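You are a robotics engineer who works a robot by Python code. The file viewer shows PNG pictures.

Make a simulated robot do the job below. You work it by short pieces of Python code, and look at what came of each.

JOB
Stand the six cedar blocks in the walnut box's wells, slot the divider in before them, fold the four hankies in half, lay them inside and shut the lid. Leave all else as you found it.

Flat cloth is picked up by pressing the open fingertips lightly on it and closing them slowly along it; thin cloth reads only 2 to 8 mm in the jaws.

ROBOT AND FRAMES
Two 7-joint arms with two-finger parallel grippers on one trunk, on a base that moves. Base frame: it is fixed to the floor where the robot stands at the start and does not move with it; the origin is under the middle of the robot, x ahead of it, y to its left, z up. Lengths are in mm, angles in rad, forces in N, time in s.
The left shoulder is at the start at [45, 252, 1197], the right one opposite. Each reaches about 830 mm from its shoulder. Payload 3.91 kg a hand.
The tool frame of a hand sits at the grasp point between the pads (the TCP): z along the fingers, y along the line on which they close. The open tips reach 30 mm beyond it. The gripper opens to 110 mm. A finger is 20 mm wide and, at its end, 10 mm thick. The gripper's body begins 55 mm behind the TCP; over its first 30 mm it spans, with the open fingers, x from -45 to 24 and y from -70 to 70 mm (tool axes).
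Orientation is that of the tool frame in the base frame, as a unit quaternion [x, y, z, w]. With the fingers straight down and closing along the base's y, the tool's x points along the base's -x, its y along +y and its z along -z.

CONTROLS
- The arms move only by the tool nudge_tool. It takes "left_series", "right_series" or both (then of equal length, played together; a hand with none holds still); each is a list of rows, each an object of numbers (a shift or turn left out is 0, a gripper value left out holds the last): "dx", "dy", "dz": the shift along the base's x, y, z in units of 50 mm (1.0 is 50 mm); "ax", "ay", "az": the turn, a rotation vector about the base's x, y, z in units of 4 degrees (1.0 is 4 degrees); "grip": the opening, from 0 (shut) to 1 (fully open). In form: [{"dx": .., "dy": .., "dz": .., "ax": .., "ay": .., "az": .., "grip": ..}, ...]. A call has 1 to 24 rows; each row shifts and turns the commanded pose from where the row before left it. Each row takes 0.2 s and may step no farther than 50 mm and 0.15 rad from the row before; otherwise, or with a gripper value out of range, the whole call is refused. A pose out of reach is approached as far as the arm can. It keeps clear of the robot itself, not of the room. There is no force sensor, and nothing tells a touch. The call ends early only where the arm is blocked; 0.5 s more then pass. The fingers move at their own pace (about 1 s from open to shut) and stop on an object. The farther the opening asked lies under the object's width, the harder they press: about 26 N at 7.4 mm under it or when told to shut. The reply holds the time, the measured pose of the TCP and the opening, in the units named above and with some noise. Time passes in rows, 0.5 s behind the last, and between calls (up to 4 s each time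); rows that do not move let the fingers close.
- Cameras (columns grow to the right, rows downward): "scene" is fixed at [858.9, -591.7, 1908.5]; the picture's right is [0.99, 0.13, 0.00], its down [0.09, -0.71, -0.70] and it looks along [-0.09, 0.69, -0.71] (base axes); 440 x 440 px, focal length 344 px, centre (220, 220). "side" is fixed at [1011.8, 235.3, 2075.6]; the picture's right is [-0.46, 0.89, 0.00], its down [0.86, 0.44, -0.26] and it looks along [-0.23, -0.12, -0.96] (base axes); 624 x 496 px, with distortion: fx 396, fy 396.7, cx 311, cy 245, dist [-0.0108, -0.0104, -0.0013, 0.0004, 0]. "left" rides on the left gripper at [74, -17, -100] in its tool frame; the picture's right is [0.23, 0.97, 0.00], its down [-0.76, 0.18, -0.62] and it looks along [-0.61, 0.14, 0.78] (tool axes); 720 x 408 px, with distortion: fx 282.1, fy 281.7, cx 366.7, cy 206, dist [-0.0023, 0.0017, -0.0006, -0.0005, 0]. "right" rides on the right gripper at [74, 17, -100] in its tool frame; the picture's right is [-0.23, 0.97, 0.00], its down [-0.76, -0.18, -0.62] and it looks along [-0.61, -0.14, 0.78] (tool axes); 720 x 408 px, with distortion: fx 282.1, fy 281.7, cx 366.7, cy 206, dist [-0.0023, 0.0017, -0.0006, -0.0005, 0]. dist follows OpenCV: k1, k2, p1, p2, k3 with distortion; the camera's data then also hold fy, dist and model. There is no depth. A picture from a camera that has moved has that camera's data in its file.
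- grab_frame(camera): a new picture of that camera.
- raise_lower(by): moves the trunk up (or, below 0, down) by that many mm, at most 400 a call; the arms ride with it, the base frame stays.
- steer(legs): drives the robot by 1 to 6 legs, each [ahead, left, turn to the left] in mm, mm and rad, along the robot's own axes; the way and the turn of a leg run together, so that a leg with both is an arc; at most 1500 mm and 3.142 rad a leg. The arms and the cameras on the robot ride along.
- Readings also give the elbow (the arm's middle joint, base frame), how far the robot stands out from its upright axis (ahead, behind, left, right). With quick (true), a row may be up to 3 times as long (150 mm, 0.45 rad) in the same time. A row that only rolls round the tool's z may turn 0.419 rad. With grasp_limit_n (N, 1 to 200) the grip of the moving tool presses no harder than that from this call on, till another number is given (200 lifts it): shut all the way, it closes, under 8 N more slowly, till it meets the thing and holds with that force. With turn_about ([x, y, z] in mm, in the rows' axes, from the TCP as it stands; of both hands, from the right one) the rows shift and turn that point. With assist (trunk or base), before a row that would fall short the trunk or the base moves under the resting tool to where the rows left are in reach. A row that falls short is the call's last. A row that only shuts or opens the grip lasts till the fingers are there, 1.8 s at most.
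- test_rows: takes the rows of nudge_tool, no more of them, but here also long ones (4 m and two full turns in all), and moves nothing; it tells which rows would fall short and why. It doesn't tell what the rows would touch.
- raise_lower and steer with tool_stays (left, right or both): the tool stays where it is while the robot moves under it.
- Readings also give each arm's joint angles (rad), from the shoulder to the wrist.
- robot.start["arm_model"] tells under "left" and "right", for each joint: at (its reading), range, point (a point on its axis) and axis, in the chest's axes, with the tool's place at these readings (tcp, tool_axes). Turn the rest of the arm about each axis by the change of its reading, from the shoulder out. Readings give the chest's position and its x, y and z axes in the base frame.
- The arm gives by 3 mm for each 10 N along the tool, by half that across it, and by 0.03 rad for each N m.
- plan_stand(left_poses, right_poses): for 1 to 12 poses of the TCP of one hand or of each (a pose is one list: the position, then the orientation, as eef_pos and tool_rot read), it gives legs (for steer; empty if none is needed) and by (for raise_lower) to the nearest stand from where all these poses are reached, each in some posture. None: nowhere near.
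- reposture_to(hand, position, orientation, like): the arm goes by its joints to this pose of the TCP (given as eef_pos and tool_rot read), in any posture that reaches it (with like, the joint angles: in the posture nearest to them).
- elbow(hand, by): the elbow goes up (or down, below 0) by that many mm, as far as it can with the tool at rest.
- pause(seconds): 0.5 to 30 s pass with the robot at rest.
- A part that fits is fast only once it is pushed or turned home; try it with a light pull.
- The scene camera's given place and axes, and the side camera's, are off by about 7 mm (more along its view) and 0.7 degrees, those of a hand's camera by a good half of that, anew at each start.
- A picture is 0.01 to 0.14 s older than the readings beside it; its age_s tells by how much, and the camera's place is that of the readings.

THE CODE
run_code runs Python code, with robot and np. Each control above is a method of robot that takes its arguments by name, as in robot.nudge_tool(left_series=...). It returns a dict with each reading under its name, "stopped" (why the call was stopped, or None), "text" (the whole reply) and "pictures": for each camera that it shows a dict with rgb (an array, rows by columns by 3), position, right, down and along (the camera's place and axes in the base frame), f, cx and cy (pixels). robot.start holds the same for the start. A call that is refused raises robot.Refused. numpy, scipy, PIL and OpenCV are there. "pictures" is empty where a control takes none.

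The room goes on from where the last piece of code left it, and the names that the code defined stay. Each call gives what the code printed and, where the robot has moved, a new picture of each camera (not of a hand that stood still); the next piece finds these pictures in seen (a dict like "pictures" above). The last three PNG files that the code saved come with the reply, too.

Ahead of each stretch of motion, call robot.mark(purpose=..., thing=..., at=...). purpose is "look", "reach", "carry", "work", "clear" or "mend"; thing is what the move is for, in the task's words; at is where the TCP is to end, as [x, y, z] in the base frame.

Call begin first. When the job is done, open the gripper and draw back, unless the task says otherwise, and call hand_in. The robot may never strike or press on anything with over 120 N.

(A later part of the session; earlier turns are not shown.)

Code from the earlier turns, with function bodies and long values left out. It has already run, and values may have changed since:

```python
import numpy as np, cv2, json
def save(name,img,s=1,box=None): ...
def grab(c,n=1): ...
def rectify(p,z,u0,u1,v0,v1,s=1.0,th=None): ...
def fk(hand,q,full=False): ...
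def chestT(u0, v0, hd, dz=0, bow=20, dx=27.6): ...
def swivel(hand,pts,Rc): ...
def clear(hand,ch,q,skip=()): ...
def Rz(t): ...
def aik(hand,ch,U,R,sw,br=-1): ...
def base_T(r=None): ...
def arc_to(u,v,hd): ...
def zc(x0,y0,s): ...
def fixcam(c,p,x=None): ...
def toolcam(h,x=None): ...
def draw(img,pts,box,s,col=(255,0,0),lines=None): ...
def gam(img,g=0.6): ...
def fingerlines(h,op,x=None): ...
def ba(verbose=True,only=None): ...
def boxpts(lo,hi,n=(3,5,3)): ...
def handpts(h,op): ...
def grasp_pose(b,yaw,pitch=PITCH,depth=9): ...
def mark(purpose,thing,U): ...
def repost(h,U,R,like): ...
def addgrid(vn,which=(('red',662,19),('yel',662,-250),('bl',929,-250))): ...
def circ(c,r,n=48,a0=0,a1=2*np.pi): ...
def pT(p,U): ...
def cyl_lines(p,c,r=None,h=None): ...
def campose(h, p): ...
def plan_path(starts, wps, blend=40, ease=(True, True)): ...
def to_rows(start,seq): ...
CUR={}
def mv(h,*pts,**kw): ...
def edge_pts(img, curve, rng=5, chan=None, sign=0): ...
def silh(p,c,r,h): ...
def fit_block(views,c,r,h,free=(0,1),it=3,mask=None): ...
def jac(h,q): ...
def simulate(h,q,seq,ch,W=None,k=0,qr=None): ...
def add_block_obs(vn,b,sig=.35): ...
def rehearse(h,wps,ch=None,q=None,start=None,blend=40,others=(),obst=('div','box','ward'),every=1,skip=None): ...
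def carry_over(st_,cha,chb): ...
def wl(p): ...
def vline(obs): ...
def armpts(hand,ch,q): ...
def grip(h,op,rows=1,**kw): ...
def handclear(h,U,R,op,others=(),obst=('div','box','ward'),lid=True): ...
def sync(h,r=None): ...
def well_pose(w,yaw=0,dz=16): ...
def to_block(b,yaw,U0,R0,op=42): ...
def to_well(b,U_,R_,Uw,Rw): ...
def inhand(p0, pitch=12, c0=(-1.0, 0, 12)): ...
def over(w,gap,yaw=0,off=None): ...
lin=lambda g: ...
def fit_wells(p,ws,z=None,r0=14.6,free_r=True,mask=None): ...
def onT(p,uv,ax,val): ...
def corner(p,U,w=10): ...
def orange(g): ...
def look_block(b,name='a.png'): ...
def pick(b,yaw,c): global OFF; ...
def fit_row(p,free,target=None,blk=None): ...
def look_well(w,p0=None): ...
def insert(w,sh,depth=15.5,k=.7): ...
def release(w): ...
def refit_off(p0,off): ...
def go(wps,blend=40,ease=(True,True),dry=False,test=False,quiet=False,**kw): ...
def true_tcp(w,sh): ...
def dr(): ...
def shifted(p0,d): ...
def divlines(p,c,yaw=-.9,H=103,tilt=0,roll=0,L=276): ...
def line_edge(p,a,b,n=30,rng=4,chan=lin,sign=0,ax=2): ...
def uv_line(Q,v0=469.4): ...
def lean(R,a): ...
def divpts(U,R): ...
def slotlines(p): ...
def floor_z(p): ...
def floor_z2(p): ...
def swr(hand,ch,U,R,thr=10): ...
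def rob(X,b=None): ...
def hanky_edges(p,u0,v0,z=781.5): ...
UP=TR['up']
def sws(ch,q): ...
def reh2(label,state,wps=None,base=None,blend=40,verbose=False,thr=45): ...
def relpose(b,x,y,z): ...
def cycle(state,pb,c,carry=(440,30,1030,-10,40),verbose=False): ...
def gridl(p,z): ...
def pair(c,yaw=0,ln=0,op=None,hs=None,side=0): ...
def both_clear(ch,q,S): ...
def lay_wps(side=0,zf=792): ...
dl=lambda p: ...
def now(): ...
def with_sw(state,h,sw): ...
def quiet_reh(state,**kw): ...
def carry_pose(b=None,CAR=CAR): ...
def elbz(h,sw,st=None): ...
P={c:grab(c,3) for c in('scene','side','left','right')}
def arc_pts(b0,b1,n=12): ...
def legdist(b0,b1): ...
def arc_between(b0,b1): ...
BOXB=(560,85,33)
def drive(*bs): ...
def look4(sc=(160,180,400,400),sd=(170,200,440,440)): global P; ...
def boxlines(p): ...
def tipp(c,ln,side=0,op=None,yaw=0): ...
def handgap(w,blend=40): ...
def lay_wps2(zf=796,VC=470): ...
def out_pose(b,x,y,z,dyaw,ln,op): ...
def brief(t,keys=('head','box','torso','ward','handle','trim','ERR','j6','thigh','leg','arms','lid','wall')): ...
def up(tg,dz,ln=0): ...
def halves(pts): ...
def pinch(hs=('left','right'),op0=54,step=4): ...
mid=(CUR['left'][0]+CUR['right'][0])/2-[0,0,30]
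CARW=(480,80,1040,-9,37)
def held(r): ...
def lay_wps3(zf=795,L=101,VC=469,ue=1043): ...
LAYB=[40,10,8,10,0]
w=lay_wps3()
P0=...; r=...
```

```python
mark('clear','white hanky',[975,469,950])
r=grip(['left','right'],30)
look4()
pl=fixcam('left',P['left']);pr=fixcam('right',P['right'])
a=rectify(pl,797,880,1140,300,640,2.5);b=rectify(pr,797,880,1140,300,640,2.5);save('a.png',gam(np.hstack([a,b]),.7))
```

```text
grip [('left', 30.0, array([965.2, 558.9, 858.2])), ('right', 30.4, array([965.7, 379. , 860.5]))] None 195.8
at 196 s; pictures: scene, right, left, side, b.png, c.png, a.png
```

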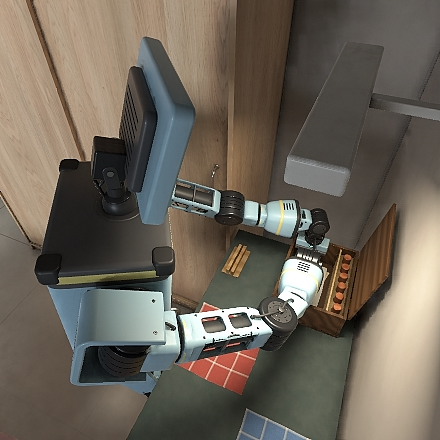

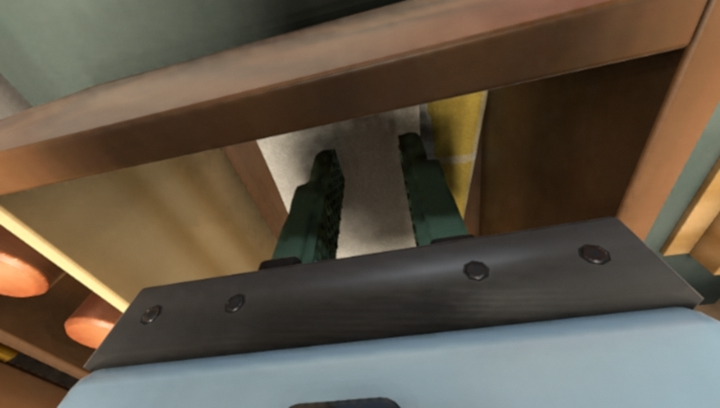

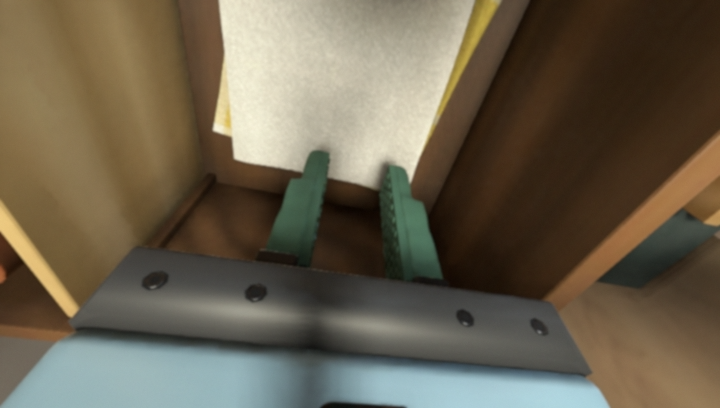

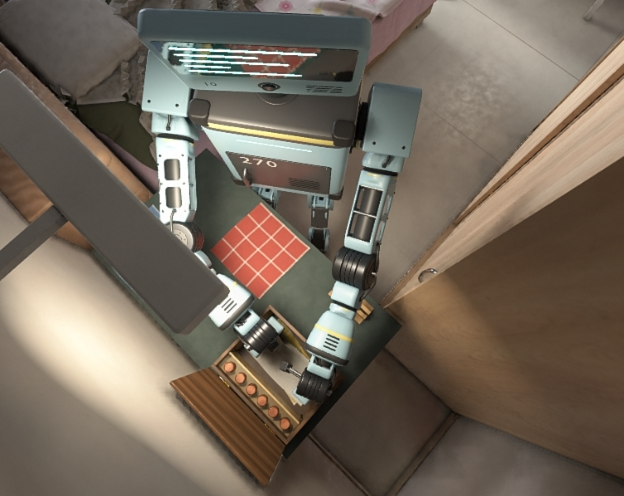

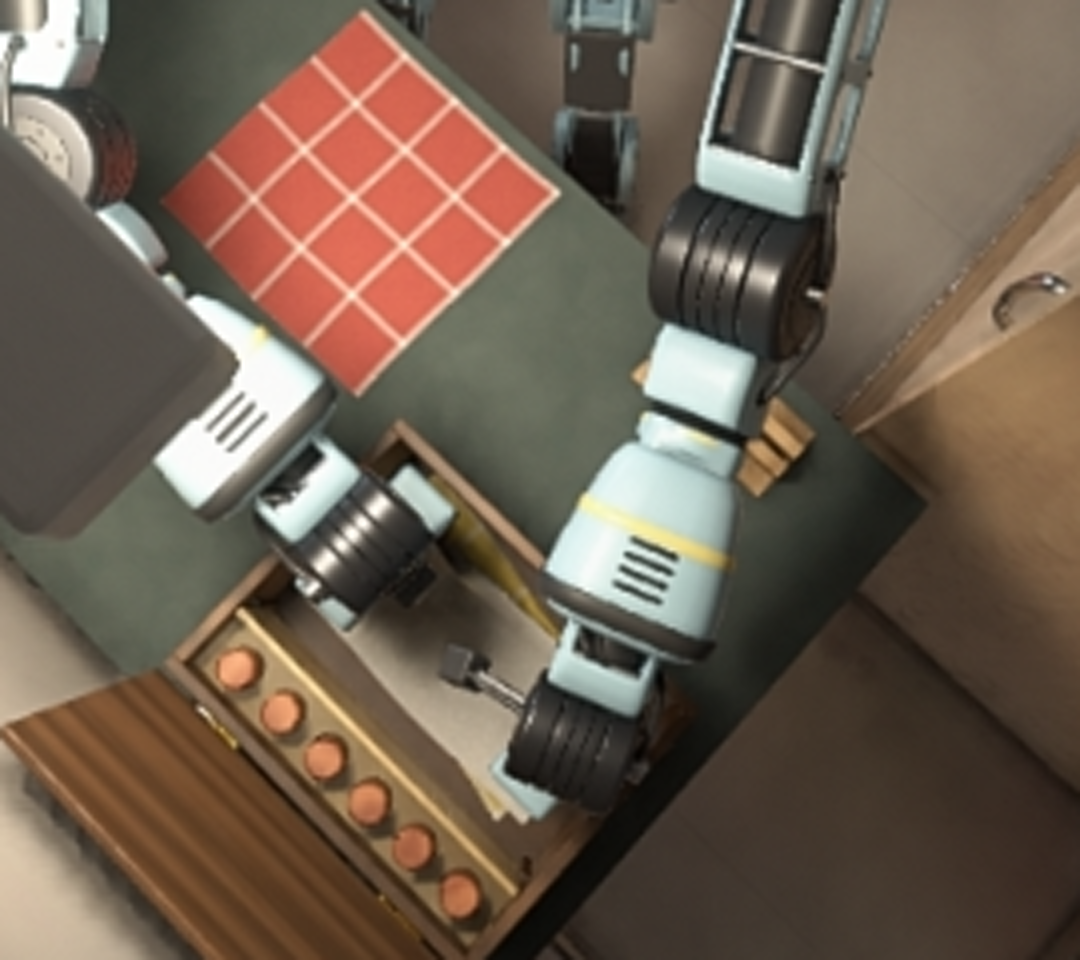

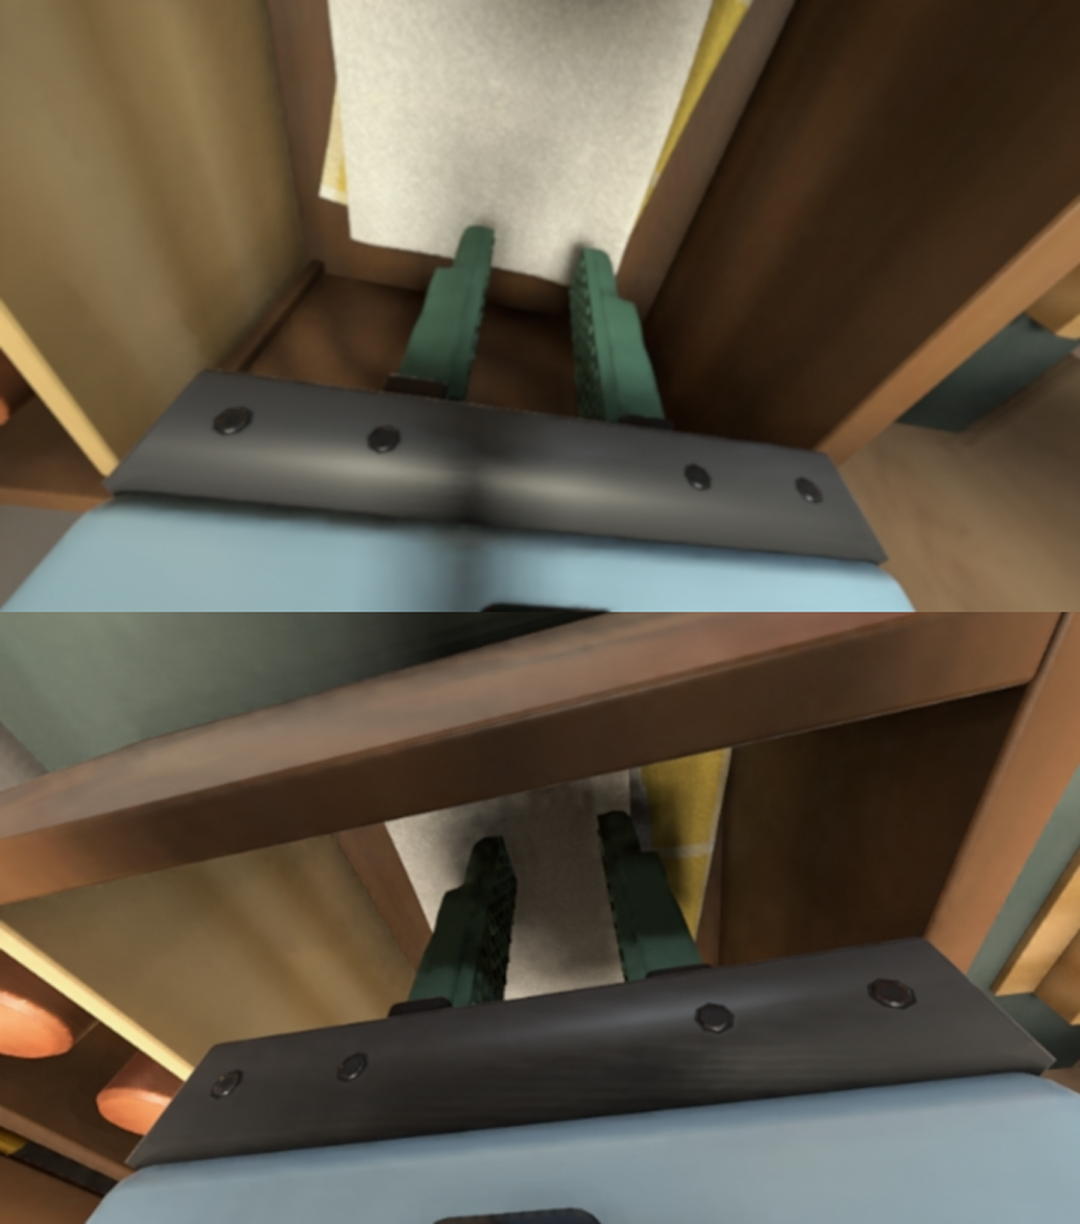

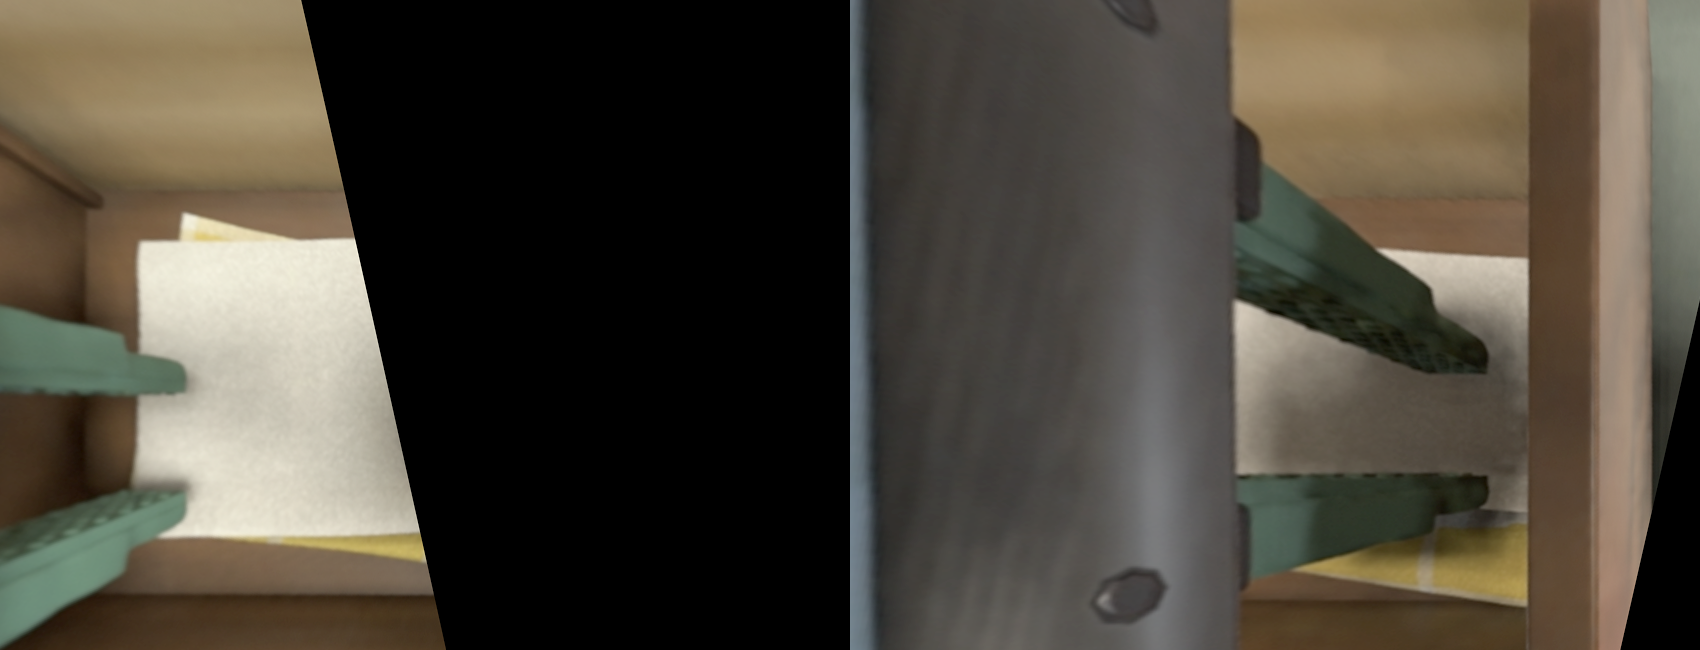

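```python
save('a.png',gam(P['right']['rgb'],.5),5,(290,70,520,260))
def back(posed,b_to,b_from=None):
    c0=chestT(*(b_from or base_T()),*UP);c1=chestT(*b_to,*UP);return {h:carry_over(posed[h],c1,c0) for h in posed}
st=now();cB=np.array([1046,-129,781.])
for BB in((585,80,-22),(590,85,-18),(580,75,-26)):
  for D in(140,):
    print(BB,D)
    pre=back({'left':tipp([1035,-10,950],22,0,54,yaw=-14),'right':tipp([900,-150,965],26,0,54,yaw=-18)},BB)
    w=[(pair([968,469,880],0,5,40),20),(pair([965,455,945],4,18,50),30),(pre,36)]
    s1,t=quiet_reh(st,wps=w);print('  out',brief(t),{h:s1[3][h][0].round(0) for h in s1[3]})
    s2,t=quiet_reh(s1,base=BB);print('  turn',brief(t))
    s3,t=quiet_reh(s2,wps=[({'left':tipp([1046,-36,841],4,0,54),'right':tipp([890,-190,950],22,0,54,yaw=-12)},30),({'left':tipp([1046,-36,779],0,0,54)},15)]);print('  reach',brief(t))
    s3b,t=quiet_reh(s3,wps=[({'left':tipp([1046,-36+D*.7,779],0,0,54),'right':tipp([1000,-130,900],12,0,54,yaw=-5)},24),({'left':tipp([1046,-36+D,779],0,0,54),'right':tipp([1042,-219+D,850],4,0,54)},20),({'right':tipp([1042,-219+D,779],0,0,54)},15)]);print('  drag',brief(t))
    c=cB+[0,D,0]
    s4,t=quiet_reh(s3b,wps=[(pair(c+[0,0,40],0,8,0),16),(pair(c+[-3,0,135],-4,22,0),24),(carry_pose(BB,(480,80,1040,-4,37)),34)]);print('  lift',brief(t))
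    s5,t=quiet_reh(s4,base=BOXB);print('  drive',brief(t))
    s6,t=quiet_reh(s5,wps=lay_wps3(800),blend=LAYB);print('  lay',brief(t))
```

```text
(585, 80, -22) 140
  out n11 {'l': 9, 'r': 97} mid [900. 303. 985.] {'l.torso': 23, 'l.j6': 1} {'left': array([882., 399., 978.]), 'right': array([919., 208., 992.])}
  turn n0 {'l': 9, 'r': 97} mid [954. -76. 984.] {'l.torso': 23, 'l.j6': 1}
  reach n9 {'l': 0, 'r': 99} mid [ 963. -112.  893.] {'l.torso': 5, 'l.j6': 5}
  drag n16 {'l': 6, 'r': 94} mid [1044.   12.  809.] {'l.torso': 7, 'r.head': 7, 'r.torso': 28}
  lift n12 {'l': 16, 'r': 101} mid [1044.  -18. 1064.] {'l.box': 14, 'l.j6': 10, 'r.head': 22}
  drive n0 {'l': 16, 'r': 101} mid [ 903.  405. 1064.] {'l.box': 23, 'l.j6': 20, 'thigh': 29}
  lay n20 {'l': 23, 'r': 85} mid [965. 469. 864.] {'l.j6': 26}
(590, 85, -18) 140
  out n11 {'l': 8, 'r': 97} mid [915. 272. 985.] {'l.torso': 13, 'l.j6': 8} {'left': array([903., 369., 978.]), 'right': array([927., 176., 992.])}
  turn n0 {'l': 8, 'r': 97} mid [954. -76. 984.] {'l.torso': 13, 'l.j6': 8}
  reach n9 {'l': 0, 'r': 99} mid [ 963. -112.  893.] {'l.torso': -4, 'l.j6': 11}
  drag n16 {'l': 5, 'r': 96} mid [1044.   12.  809.] {'l.torso': -2, 'r.head': 0}
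  lift n12 {'l': 16, 'r': 101} mid [1054.   20. 1064.] {'l.box': 14, 'l.j6': 13, 'r.head': 13}
  drive n0 {'l': 16, 'r': 101} mid [ 903.  405. 1064.] {'l.box': 29, 'l.j6': 20, 'thigh': 29}
  lay n20 {'l': 23, 'r': 85} mid [965. 469. 864.] {'l.j6': 26}
(580, 75, -26) 140
  out n12 {'l': 9, 'r': 97} mid [882. 333. 985.] {'l.j6': 0, 'l.ERR': -3} {'left': array([857., 427., 978.]), 'right': array([907., 239., 992.])}
  turn n0 {'l': 9, 'r': 97} mid [954. -76. 984.] {'l.j6': 0, 'l.ERR': -3, 'thigh': 27}
  reach n9 {'l': 0, 'r': 99} mid [ 963. -112.  893.] {'l.torso': 14, 'l.j6': 0}
  drag n16 {'l': 7, 'r': 91} mid [1044.   12.  809.] {'l.torso': 16, 'r.head': 16, 'r.torso': 2}
  lift n12 {'l': 16, 'r': 101} mid [1031.  -54. 1064.] {'l.box': 17, 'l.j6': 6, 'r.torso': 10}
  drive n0 {'l': 16, 'r': 101} mid [ 903.  405. 1064.] {'l.box': 21, 'l.j6': 20, 'thigh': 29}
  lay n20 {'l': 23, 'r': 85} mid [965. 469. 864.] {'l.j6': 26}
at 196 s; pictures: a.png
```

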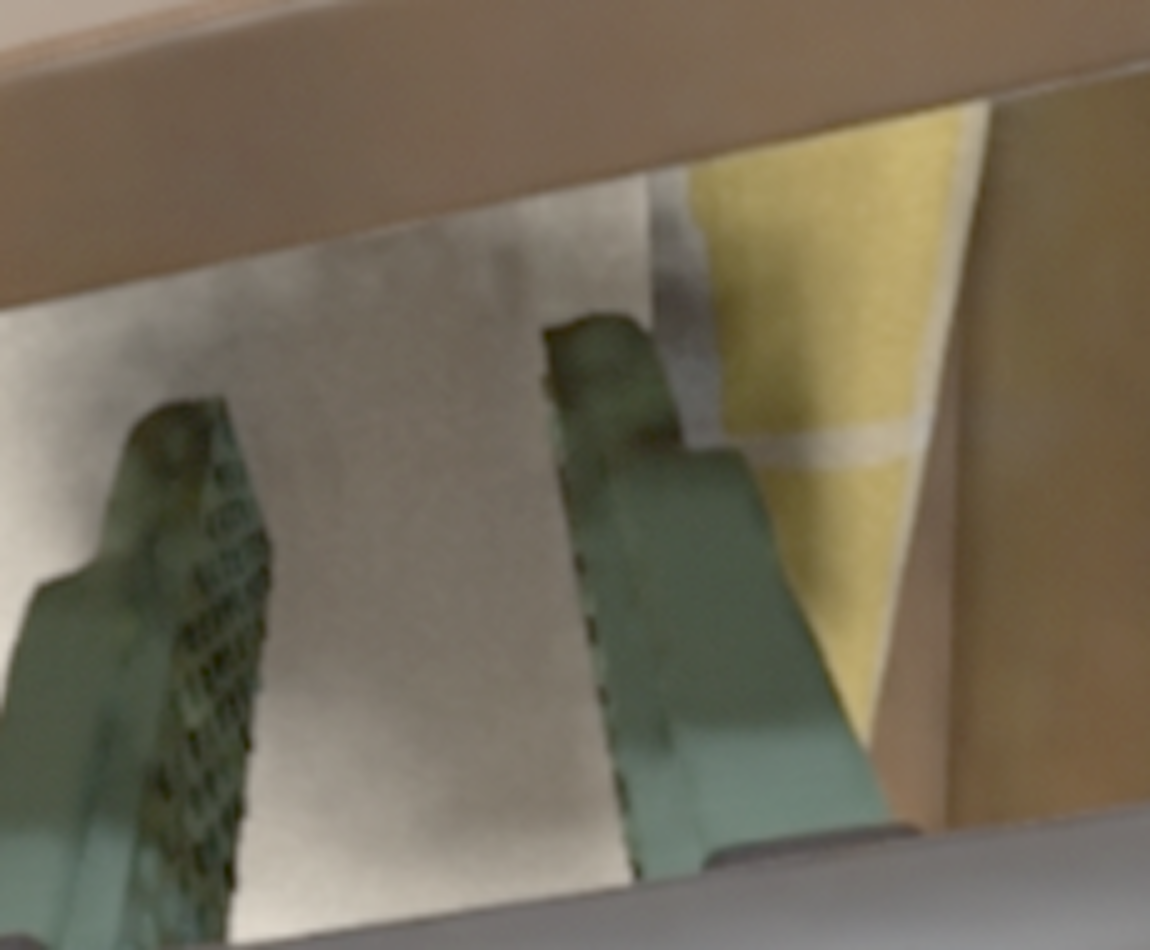

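```python
for BB,D,sd in(((575,88,-10),210,-25),((575,88,-13),200,-25),((570,90,-6),240,-30),((575,85,-15),190,-20)):
    print(BB,D,sd)
    pre=back({'left':tipp([1040,40,950],22,sd*.6,54,yaw=-10),'right':tipp([960,-130,965],26,-5,54,yaw=-14)},BB)
    w=[(pair([968,469,880],0,5,40),20),(pair([965,455,945],4,18,50),30),(pre,36)]
    s1,t=quiet_reh(st,wps=w);print('  out',brief(t),{h:s1[3][h][0].round(0) for h in s1[3]})
    s2,t=quiet_reh(s1,base=BB);print('  turn',brief(t))
    s3,t=quiet_reh(s2,wps=[({'left':tipp([1046,-36,841],4,sd,54)},30),({'left':tipp([1046,-36,783],0,sd,54)},15)]);print('  reach',brief(t))
    s3b,t=quiet_reh(s3,wps=[({'left':tipp([1046,-36+D*.7,780],0,sd*.3,54),'right':tipp([1020,-80,900],12,0,54,yaw=-5)},24),({'left':tipp([1046,-36+D,779],0,0,54),'right':tipp([1042,-219+D,850],4,0,54)},20),({'right':tipp([1042,-219+D,779],0,0,54)},15)]);print('  drag',brief(t))
    c=cB+[0,D,0]
    s4,t=quiet_reh(s3b,wps=[(pair(c+[0,0,40],0,8,0),16),(pair(c+[-3,0,135],-4,22,0),24),(carry_pose(BB,(480,90,1040,-6,37)),34)]);print('  lift',brief(t))
    s5,t=quiet_reh(s4,base=BOXB);print('  drive',brief(t))
    s6,t=quiet_reh(s5,wps=lay_wps3(800),blend=LAYB);print('  lay',brief(t))
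```

```text
(575, 88, -10) 210 -25
  out n11 {'l': 4, 'r': 99} mid [948. 281. 984.] {'l.torso': 14} {'left': array([918., 372., 977.]), 'right': array([978., 189., 992.])}
  turn n0 {'l': 3, 'r': 99} mid [987. -38. 983.] {'l.torso': 14}
  reach n10 {'l': -6, 'r': 99} mid [996. -74. 901.] {'l.torso': -7}
  drag n16 {'l': 9, 'r': 93} mid [1044.   82.  809.] {'l.box': 20, 'l.torso': -2, 'r.head': 17}
  lift n12 {'l': 16, 'r': 99} mid [1046.   98. 1064.] {'l.box': 21, 'l.j6': 23, 'r.head': 28}
  drive n0 {'l': 16, 'r': 99} mid [ 897.  414. 1064.] {'l.j6': 24, 'thigh': 29}
  lay n20 {'l': 23, 'r': 83} mid [965. 469. 864.] {'l.j6': 29}
(575, 88, -13) 200 -25
  out n10 {'l': 4, 'r': 99} mid [937. 301. 984.] {'l.torso': 20} {'left': array([903., 391., 977.]), 'right': array([972., 211., 992.])}
  turn n0 {'l': 4, 'r': 98} mid [988. -37. 983.] {'l.torso': 20}
  reach n10 {'l': -6, 'r': 98} mid [996. -74. 901.] {'l.torso': -4}
  drag n15 {'l': 8, 'r': 93} mid [1044.   72.  809.] {'l.box': 23, 'l.torso': 0, 'r.head': 21}
  lift n12 {'l': 16, 'r': 99} mid [1046.   74. 1064.] {'l.box': 24, 'l.j6': 21}
  drive n0 {'l': 16, 'r': 99} mid [ 897.  414. 1064.] {'l.j6': 24, 'thigh': 29}
  lay n20 {'l': 23, 'r': 83} mid [965. 469. 864.] {'l.j6': 29}
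(570, 90, -6) 240 -30
  out n12 {'l': 2, 'r': 99} mid [965. 256. 984.] {'l.torso': 8} {'left': array([942., 350., 976.]), 'right': array([989., 162., 992.])}
  turn n0 {'l': 2, 'r': 99} mid [988. -37. 983.] {'l.torso': 8}
  reach n10 {'l': -7, 'r': 99} mid [996. -73. 900.] {'l.torso': -10}
  drag n18 {'l': 10, 'r': 93} mid [1044.  112.  809.] {'l.box': 10, 'l.torso': -8, 'r.head': 15}
  lift n12 {'l': 16, 'r': 100} mid [1039.  133. 1064.] {'l.box': 12, 'l.j6': 24, 'r.head': 27}
  drive n0 {'l': 16, 'r': 100} mid [ 897.  414. 1064.] {'l.j6': 24, 'thigh': 29}
  lay n20 {'l': 23, 'r': 84} mid [965. 469. 864.] {'l.j6': 29}
(575, 85, -15) 190 -20
  out n10 {'l': 5, 'r': 98} mid [928. 315. 985.] {'l.torso': 24} {'left': array([890., 403., 977.]), 'right': array([965., 227., 992.])}
  turn n0 {'l': 5, 'r': 98} mid [987. -38. 983.] {'l.torso': 24}
  reach n10 {'l': -5, 'r': 98} mid [996. -75. 901.] {'l.torso': -1}
  drag n15 {'l': 8, 'r': 92} mid [1044.   62.  809.] {'l.box': 27, 'l.torso': 3, 'r.head': 22}
  lift n12 {'l': 16, 'r': 99} mid [1045.   54. 1064.] {'l.box': 27, 'l.j6': 20}
  drive n0 {'l': 16, 'r': 99} mid [ 897.  414. 1064.] {'l.j6': 24, 'thigh': 29}
  lay n20 {'l': 23, 'r': 83} mid [965. 469. 864.] {'l.j6': 29}
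at 196 s; pictures: none, as the robot has not moved
```

```python
if '_sim0' not in globals():_sim0=simulate
def simulate(h,q,seq,ch,W=None,k=0,qr=None):
    out=[];q=np.array(q,float)
    for s in seq:
        q=_sim0(h,q,[s],ch)[0]
        if clear(h,ch,q)['torso']<29:
            sw=swivel(h,fk(h,q,True)[2],ch[1]);best=(clear(h,ch,q)['torso'],q)
            for d in range(2,70,2):
                r_=aik(h,ch,s[0],s[1],sw+d)
                if r_ is None:break
                t=clear(h,ch,r_[0])['torso']
                if t>best[0]:best=(t,r_[0])
                if t>=29:break
            q=best[1]
        out.append(q.copy())
    return out
def blue_run(BB,D,sd,st,show_=True):
    pre=back({'left':tipp([1040,40,950],22,sd*.6,54,yaw=-10),'right':tipp([960,-130,965],26,-5,54,yaw=-14)},BB)
    w=[(pair([968,469,880],0,5,40),20),(pair([965,455,945],4,18,50),30),(pre,36)]
    s1,t=quiet_reh(st,wps=w);print('  out',brief(t),{h:s1[3][h][0].round(0) for h in s1[3]})
    s2,t=quiet_reh(s1,base=BB);print('  turn',brief(t))
    s3,t=quiet_reh(s2,wps=[({'left':tipp([1046,-36,841],4,sd,54)},30),({'left':tipp([1046,-36,783],0,sd,54)},15)]);print('  reach',brief(t))
    s3b,t=quiet_reh(s3,wps=[({'left':tipp([1046,-36+D*.7,780],0,sd*.3,54),'right':tipp([1020,-80,900],12,0,54,yaw=-5)},24),({'left':tipp([1046,-36+D,779],0,0,54),'right':tipp([1042,-219+D,850],4,0,54)},20),({'right':tipp([1042,-219+D,779],0,0,54)},15)]);print('  drag',brief(t))
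    c=cB+[0,D,0]
    s4,t=quiet_reh(s3b,wps=[(pair(c+[0,0,40],0,8,0),16),(pair(c+[-3,0,135],-4,22,0),24),(carry_pose(BB,(480,90,1040,-6,37)),34)]);print('  lift',brief(t))
    s5,t=quiet_reh(with_sw(s4,'left',17),base=BOXB);print('  drive',brief(t))
for BB,D,sd in(((575,85,-15),190,-20),((575,80,-18),180,-20),((575,85,-15),200,0),((570,80,-18),190,0)):
    print(BB,D,sd);blue_run(BB,D,sd,st)
```

```text
(575, 85, -15) 190 -20
  out n10 {'l': 7, 'r': 98} mid [928. 315. 985.] {'l.torso': 30} {'left': array([890., 403., 977.]), 'right': array([965., 227., 992.])}
  turn n0 {'l': 7, 'r': 98} mid [987. -38. 983.] {'l.torso': 30}
  reach n10 {'l': 16, 'r': 98} mid [996. -75. 901.] {'l.torso': 29}
  drag n15 {'l': 30, 'r': 92} mid [1044.   62.  809.] {'l.box': 15, 'r.head': 22}
  lift n12 {'l': 37, 'r': 99} mid [1045.   54. 1064.] {'l.box': 17}
  drive n0 {'l': 16, 'r': 99} mid [ 897.  414. 1064.] {'l.j6': 25, 'thigh': 29}
(575, 80, -18) 180 -20
  out n11 {'l': 5, 'r': 98} mid [911. 337. 985.] {'l.torso': 31, 'l.j6': 27} {'left': array([869., 423., 977.]), 'right': array([953., 251., 992.])}
  turn n0 {'l': 5, 'r': 98} mid [987. -38. 983.] {'l.torso': 31, 'l.j6': 27}
  reach n10 {'l': 10, 'r': 98} mid [996. -75. 901.] {'l.torso': 29}
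  drag n14 {'l': 24, 'r': 91} mid [1044.   52.  809.] {'l.box': 13, 'r.head': 26, 'r.torso': 25}
  lift n12 {'l': 31, 'r': 99} mid [1043.   25. 1064.] {'l.box': 15, 'l.j6': 25, 'r.torso': 30}
  drive n0 {'l': 16, 'r': 99} mid [ 897.  414. 1064.] {'l.j6': 25, 'thigh': 29}
(575, 85, -15) 200 0
  out n11 {'l': 13, 'r': 98} mid [929. 313. 985.] {'l.torso': 29, 'l.j6': 7} {'left': array([894., 398., 978.]), 'right': array([965., 227., 992.])}
  turn n0 {'l': 13, 'r': 98} mid [987. -41. 984.] {'l.torso': 29, 'l.j6': 7}
  reach n10 {'l': 46, 'r': 98} mid [996. -80. 902.] {'l.torso': 29, 'l.j6': 11}
  drag n16 {'l': 57, 'r': 92} mid [1044.   72.  809.] {'l.box': 31, 'r.head': 23}
  lift n12 {'l': 61, 'r': 99} mid [1045.   54. 1064.] {}
  drive n0 {'l': 16, 'r': 99} mid [ 897.  414. 1064.] {'l.j6': 25, 'thigh': 29}
(570, 80, -18) 190 0
  out n11 {'l': 9, 'r': 98} mid [916. 339. 985.] {'l.torso': 30, 'l.j6': 3} {'left': array([876., 422., 978.]), 'right': array([956., 255., 992.])}
  turn n0 {'l': 9, 'r': 98} mid [987. -41. 984.] {'l.torso': 30, 'l.j6': 3}
  reach n10 {'l': 32, 'r': 98} mid [996. -80. 902.] {'l.torso': 29, 'l.j6': 6}
  drag n15 {'l': 43, 'r': 90} mid [1044.   62.  809.] {'l.box': 18, 'r.head': 28, 'r.torso': 18}
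  lift n12 {'l': 47, 'r': 99} mid [1038.   25. 1064.] {'l.box': 21, 'r.torso': 23}
  drive n0 {'l': 16, 'r': 99} mid [ 897.  414. 1064.] {'l.j6': 25, 'thigh': 29}
at 196 s; pictures: none, as the robot has not moved
```

```python
for BB,D,sd in(((575,80,-17),165,-32),((570,80,-17),160,-35),((565,78,-15),175,-35),((575,85,-17),150,-30)):
    print(BB,D,sd);blue_run(BB,D,sd,st)
print(legdist(st[0],(570,80,-17)))
```

```text
(575, 80, -17) 165 -32
  out n11 {'l': 3, 'r': 98} mid [915. 332. 984.] {'l.torso': 30} {'left': array([873., 420., 976.]), 'right': array([956., 244., 992.])}
  turn n0 {'l': 3, 'r': 98} mid [988. -36. 983.] {'l.torso': 30}
  reach n10 {'l': 5, 'r': 98} mid [996. -72. 900.] {'l.torso': 29}
  drag n14 {'l': 20, 'r': 92} mid [1044.   38.  809.] {'l.box': 22, 'r.head': 23}
  lift n12 {'l': 28, 'r': 98} mid [1044.   33. 1064.] {'l.box': 23, 'l.j6': 23}
  drive n0 {'l': 16, 'r': 98} mid [ 897.  414. 1064.] {'l.j6': 25, 'thigh': 29}
(570, 80, -17) 160 -35
  out n11 {'l': 2, 'r': 98} mid [917. 337. 984.] {'l.torso': 30} {'left': array([876., 425., 976.]), 'right': array([959., 248., 992.])}
  turn n0 {'l': 2, 'r': 98} mid [988. -36. 983.] {'l.torso': 30}
  reach n10 {'l': 5, 'r': 98} mid [996. -71. 899.] {'l.torso': 29}
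  drag n14 {'l': 20, 'r': 92} mid [1044.   32.  809.] {'l.box': 27, 'r.head': 23}
  lift n12 {'l': 28, 'r': 98} mid [1039.   33. 1064.] {'l.box': 27, 'l.j6': 25}
  drive n0 {'l': 16, 'r': 98} mid [ 897.  414. 1064.] {'l.j6': 25, 'thigh': 29}
(565, 78, -15) 175 -35
  out n11 {'l': 4, 'r': 98} mid [928. 329. 984.] {} {'left': array([889., 419., 976.]), 'right': array([966., 239., 992.])}
  turn n0 {'l': 4, 'r': 98} mid [988. -36. 983.] {}
  reach n10 {'l': 7, 'r': 98} mid [996. -72. 899.] {'l.torso': 29}
  drag n14 {'l': 23, 'r': 92} mid [1044.   48.  809.] {'l.box': 25, 'r.head': 24}
  lift n12 {'l': 30, 'r': 99} mid [1035.   47. 1064.] {'l.box': 26, 'l.j6': 31}
  drive n0 {'l': 16, 'r': 99} mid [ 897.  414. 1064.] {'l.j6': 25, 'thigh': 29}
(575, 85, -17) 150 -30
  out n11 {'l': 5, 'r': 98} mid [919. 329. 984.] {} {'left': array([877., 417., 976.]), 'right': array([960., 241., 992.])}
  turn n0 {'l': 5, 'r': 98} mid [988. -37. 983.] {}
  reach n10 {'l': 8, 'r': 98} mid [996. -73. 900.] {'l.torso': 29}
  drag n13 {'l': 21, 'r': 93} mid [1044.   22.  809.] {'l.box': 27, 'r.head': 21}
  lift n12 {'l': 30, 'r': 98} mid [1044.   38. 1064.] {'l.box': 23, 'l.j6': 24, 'r.head': 23}
  drive n0 {'l': 16, 'r': 98} mid [ 897.  414. 1064.] {'l.j6': 25, 'thigh': 29}
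[344. 344. 343. 342. 342. 341. 340. 340. 339. 338. 337. 336. 335.]
at 196 s; pictures: none, as the robot has not moved
```

```python
BB=(572,82,-16);sdB=-22;DB=170
pre=back({'left':tipp([1040,40,952],22,sdB*.6,54,yaw=-10),'right':tipp([960,-130,965],26,-5,54,yaw=-14)},BB)
w=[(pair([968,469,880],0,4,36),20),(pair([966,457,948],3,17,46),30),(pre,36)]
s1=reh2('out',now(),wps=w,verbose=True);print(handgap(w));s2=reh2('turn',s1,base=BB)
r=go(w)
look4()
save('a.png',rectify(fixcam('side',grab('side',8)),798,880,1140,300,640,3))
```

```text
[965. 559. 867.] {'l': 22, 'r': 84} {'l.motor-lside': 15, 'r.torso': 39, 'r.rail-front': 17}
      [966. 559. 886.] {'l': 22, 'r': 85} {'l.rail-front': 31, 'r.torso': 43, 'r.fing-front': 32}
      [965. 558. 907.] {'l': 21, 'r': 86} {'l.fing-front': 31, 'r.fing-front': 31}
      [962. 555. 931.] {'l': 21, 'r': 88} {'l.fing-front': 31, 'r.fing-front': 34}
      [956. 548. 957.] {'l': 19, 'r': 90} {'l.handle': 43, 'l.fing-front': 33, 'r.fing-rside': 32}
      [945. 530. 974.] {'l': 17, 'r': 92} {'l.fing-front': 35, 'r.fing-rside': 32}
      [931. 505. 977.] {'l': 15, 'r': 94} {'l.fing-front': 32, 'r.fing-rside': 35}
      [918. 479. 978.] {'l': 12, 'r': 95} {'l.j6': 44, 'l.fing-front': 30, 'r.fing-rside': 39}
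      [904. 453. 978.] {'l': 9, 'r': 96} {'l.torso': 40, 'l.j6': 38, 'l.fing-front': 31}
      [891. 427. 979.] {'l': 6, 'r': 98} {'l.torso': 33, 'l.j6': 33, 'l.fing-front': 35}
      [884. 413. 979.] {'l': 7, 'r': 98} {'l.torso': 33, 'l.j6': 33, 'l.fing-front': 37}
  out      n11 {'l': 7, 'r': 98} mid [923. 326. 985.] {'l.handle': 43, 'l.torso': 33, 'l.motor-lside': 15, 'r.torso': 39, 'r.rail-front': 17, 'l.rail-front': 31, 'r.fing-front': 31, 'l.j6': 33, 'l.fing-front': 30, 'r.fing-rside': 32}
[39, 39, 39, 39, 39, 41, 44, 48, 54, 62, 67]
  turn     n0 {'l': 7, 'r': 98} mid [987. -38. 984.] {'l.torso': 33, 'l.j6': 33, 'l.fing-front': 28, 'thigh': 41, 'l.fing-rside': 28}
t 198.7 stopped None base [561.1  86.3  33.5] chest [ 545.6   75.6 1261.8] bow 6.9 out [495.0, 280.0, 312.0, 447.0]
  left [880.5 411.5 981. ] ypr [125.  -12.3 -22.8] open 53.6 q [ 0.51 -0.01 -0.38  1.96  0.17 -1.87  2.11] sw 8 elbow [557. 369. 962.] {'torso': 34}
  right [962.  235.5 993.2] ypr [123.5  -4.9 -26.1] open 53.4 q [ 1.68  0.48 -1.87  2.05  0.96 -1.42  0.1 ] sw 100 elbow [1030.  -59. 1250.] {}
   err left [ 0.87 -2.18  3.25] [ 0.06 -0.12  0.43] rows 11
   err right [-0.12 -2.18  1.91] [-0.19 -0.22  0.16] rows 11
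at 199 s; pictures: scene, right, left, side, b.png, c.png, a.png
```

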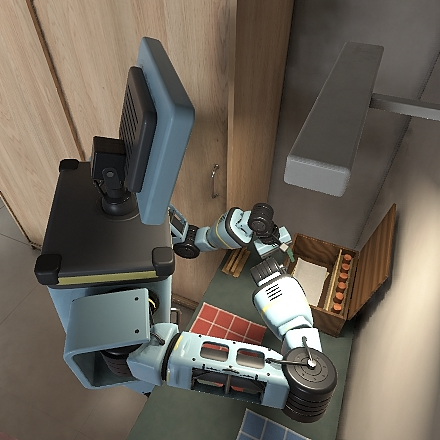

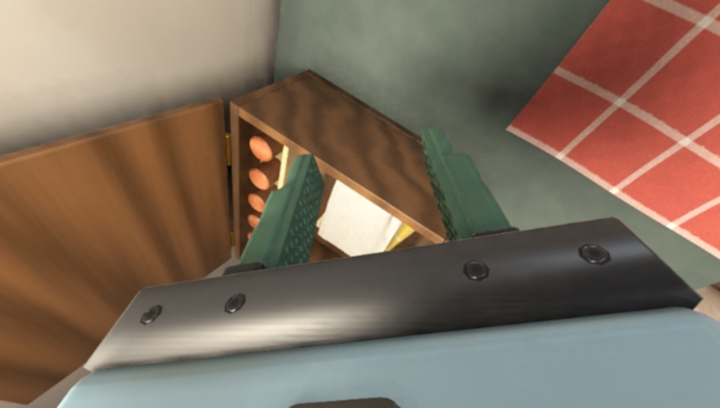

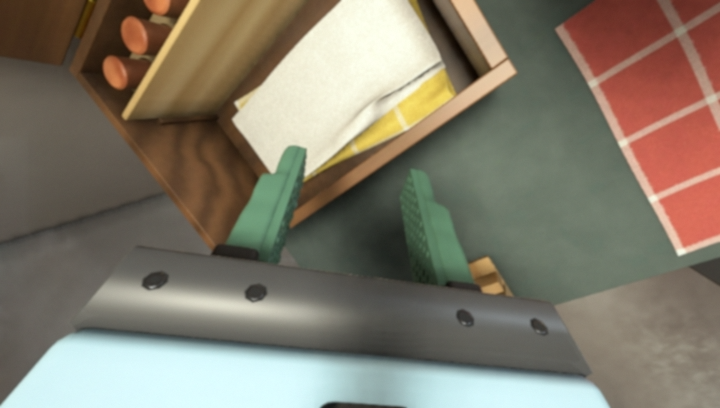

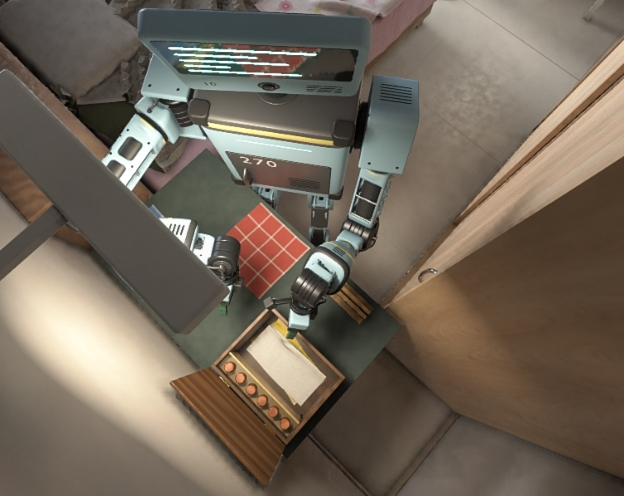

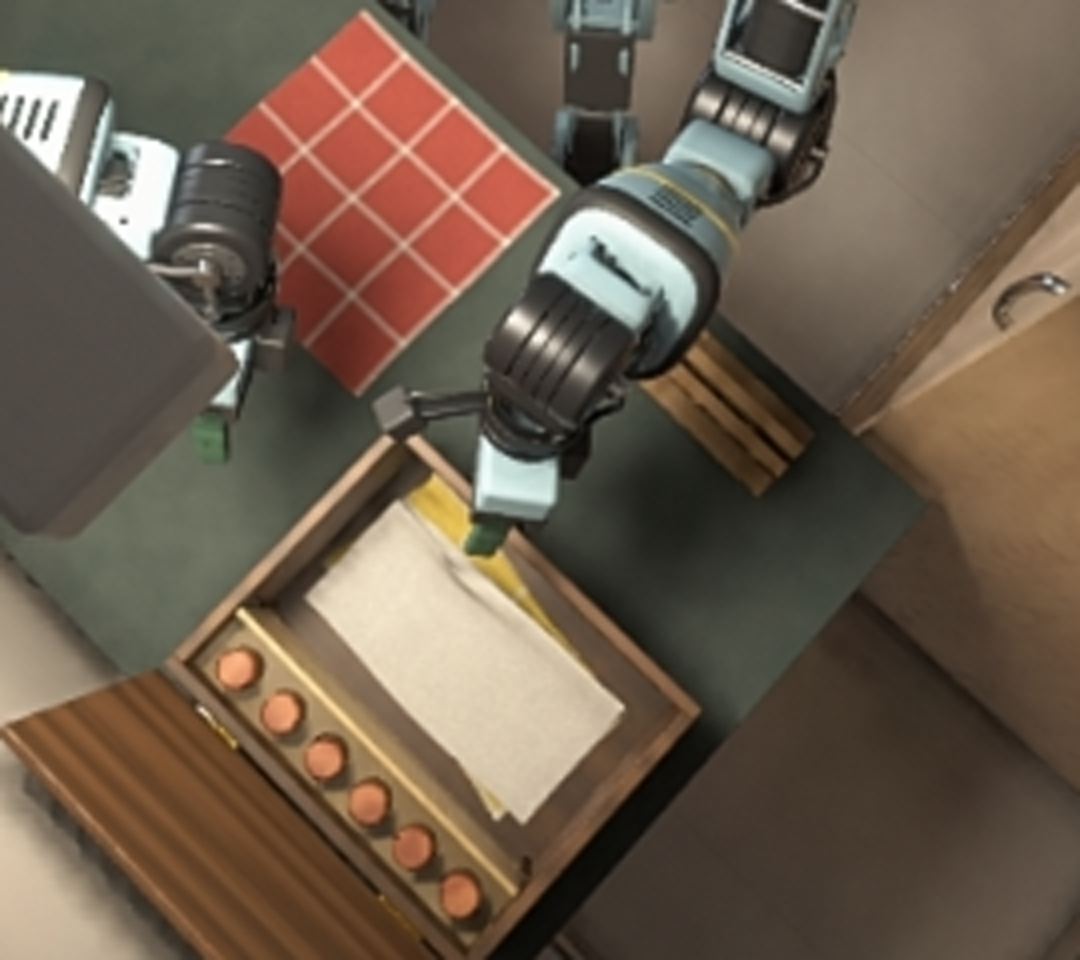

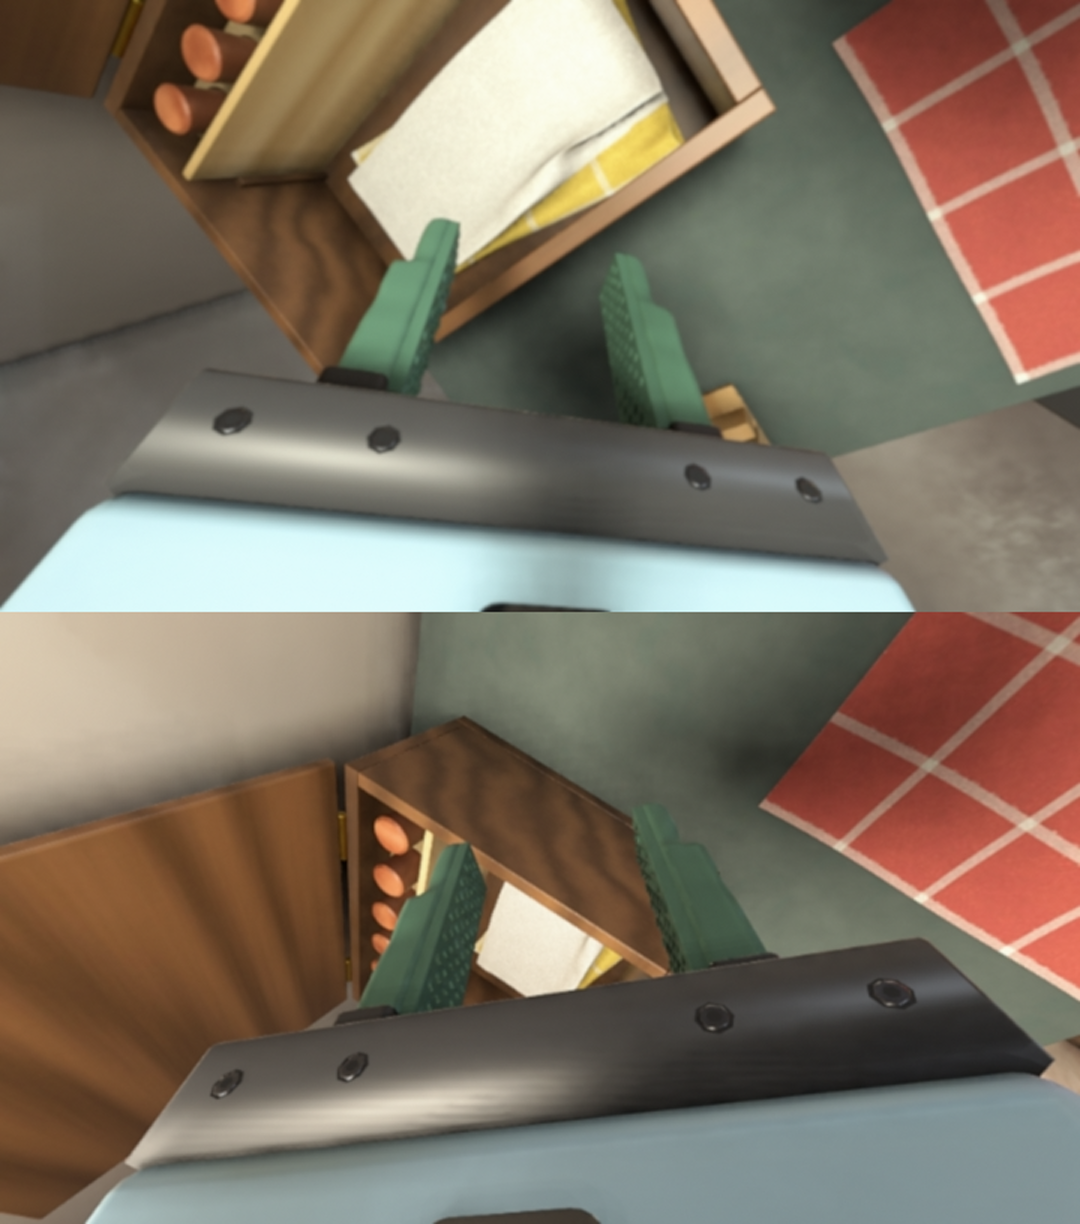

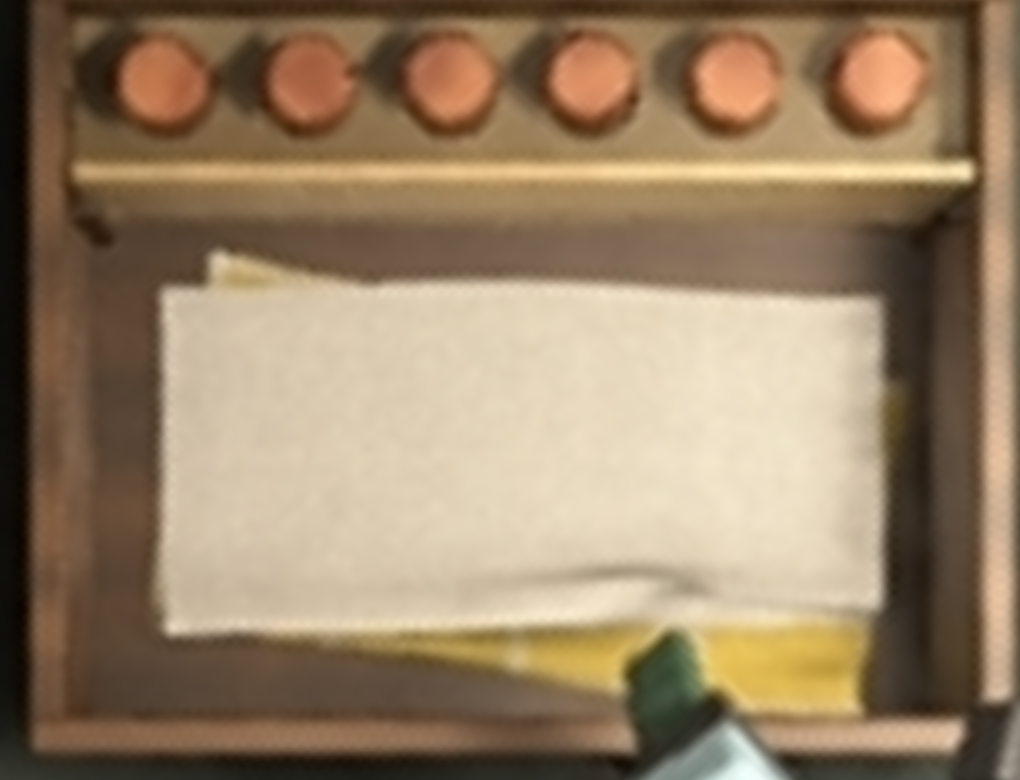

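```python
mark('reach','blue hanky',[1046,-26,811])
r=drive(BB)
look4((160,260,400,440),(40,80,340,380))
```

```text
t 201.1 stopped None base [571.4  82.  -14.9] chest [ 555.1   86.7 1263.1] bow 6.8 out [495.0, 280.0, 311.0, 447.0]
  left [1029.6   55.   980.3] ypr [ 76.2 -12.1 -22.7] open 53.6 q [ 0.51 -0.01 -0.38  1.96  0.17 -1.87  2.11] sw 8 elbow [783. 271. 962.] {'torso': 34}
  right [ 949.8 -121.6  992.6] ypr [ 74.7  -4.4 -26.1] open 53.4 q [ 1.68  0.48 -1.87  2.05  0.96 -1.42  0.1 ] sw 100 elbow [ 776. -365. 1249.] {}
at 201 s; pictures: scene, right, left, side, a.png, b.png, c.png
```

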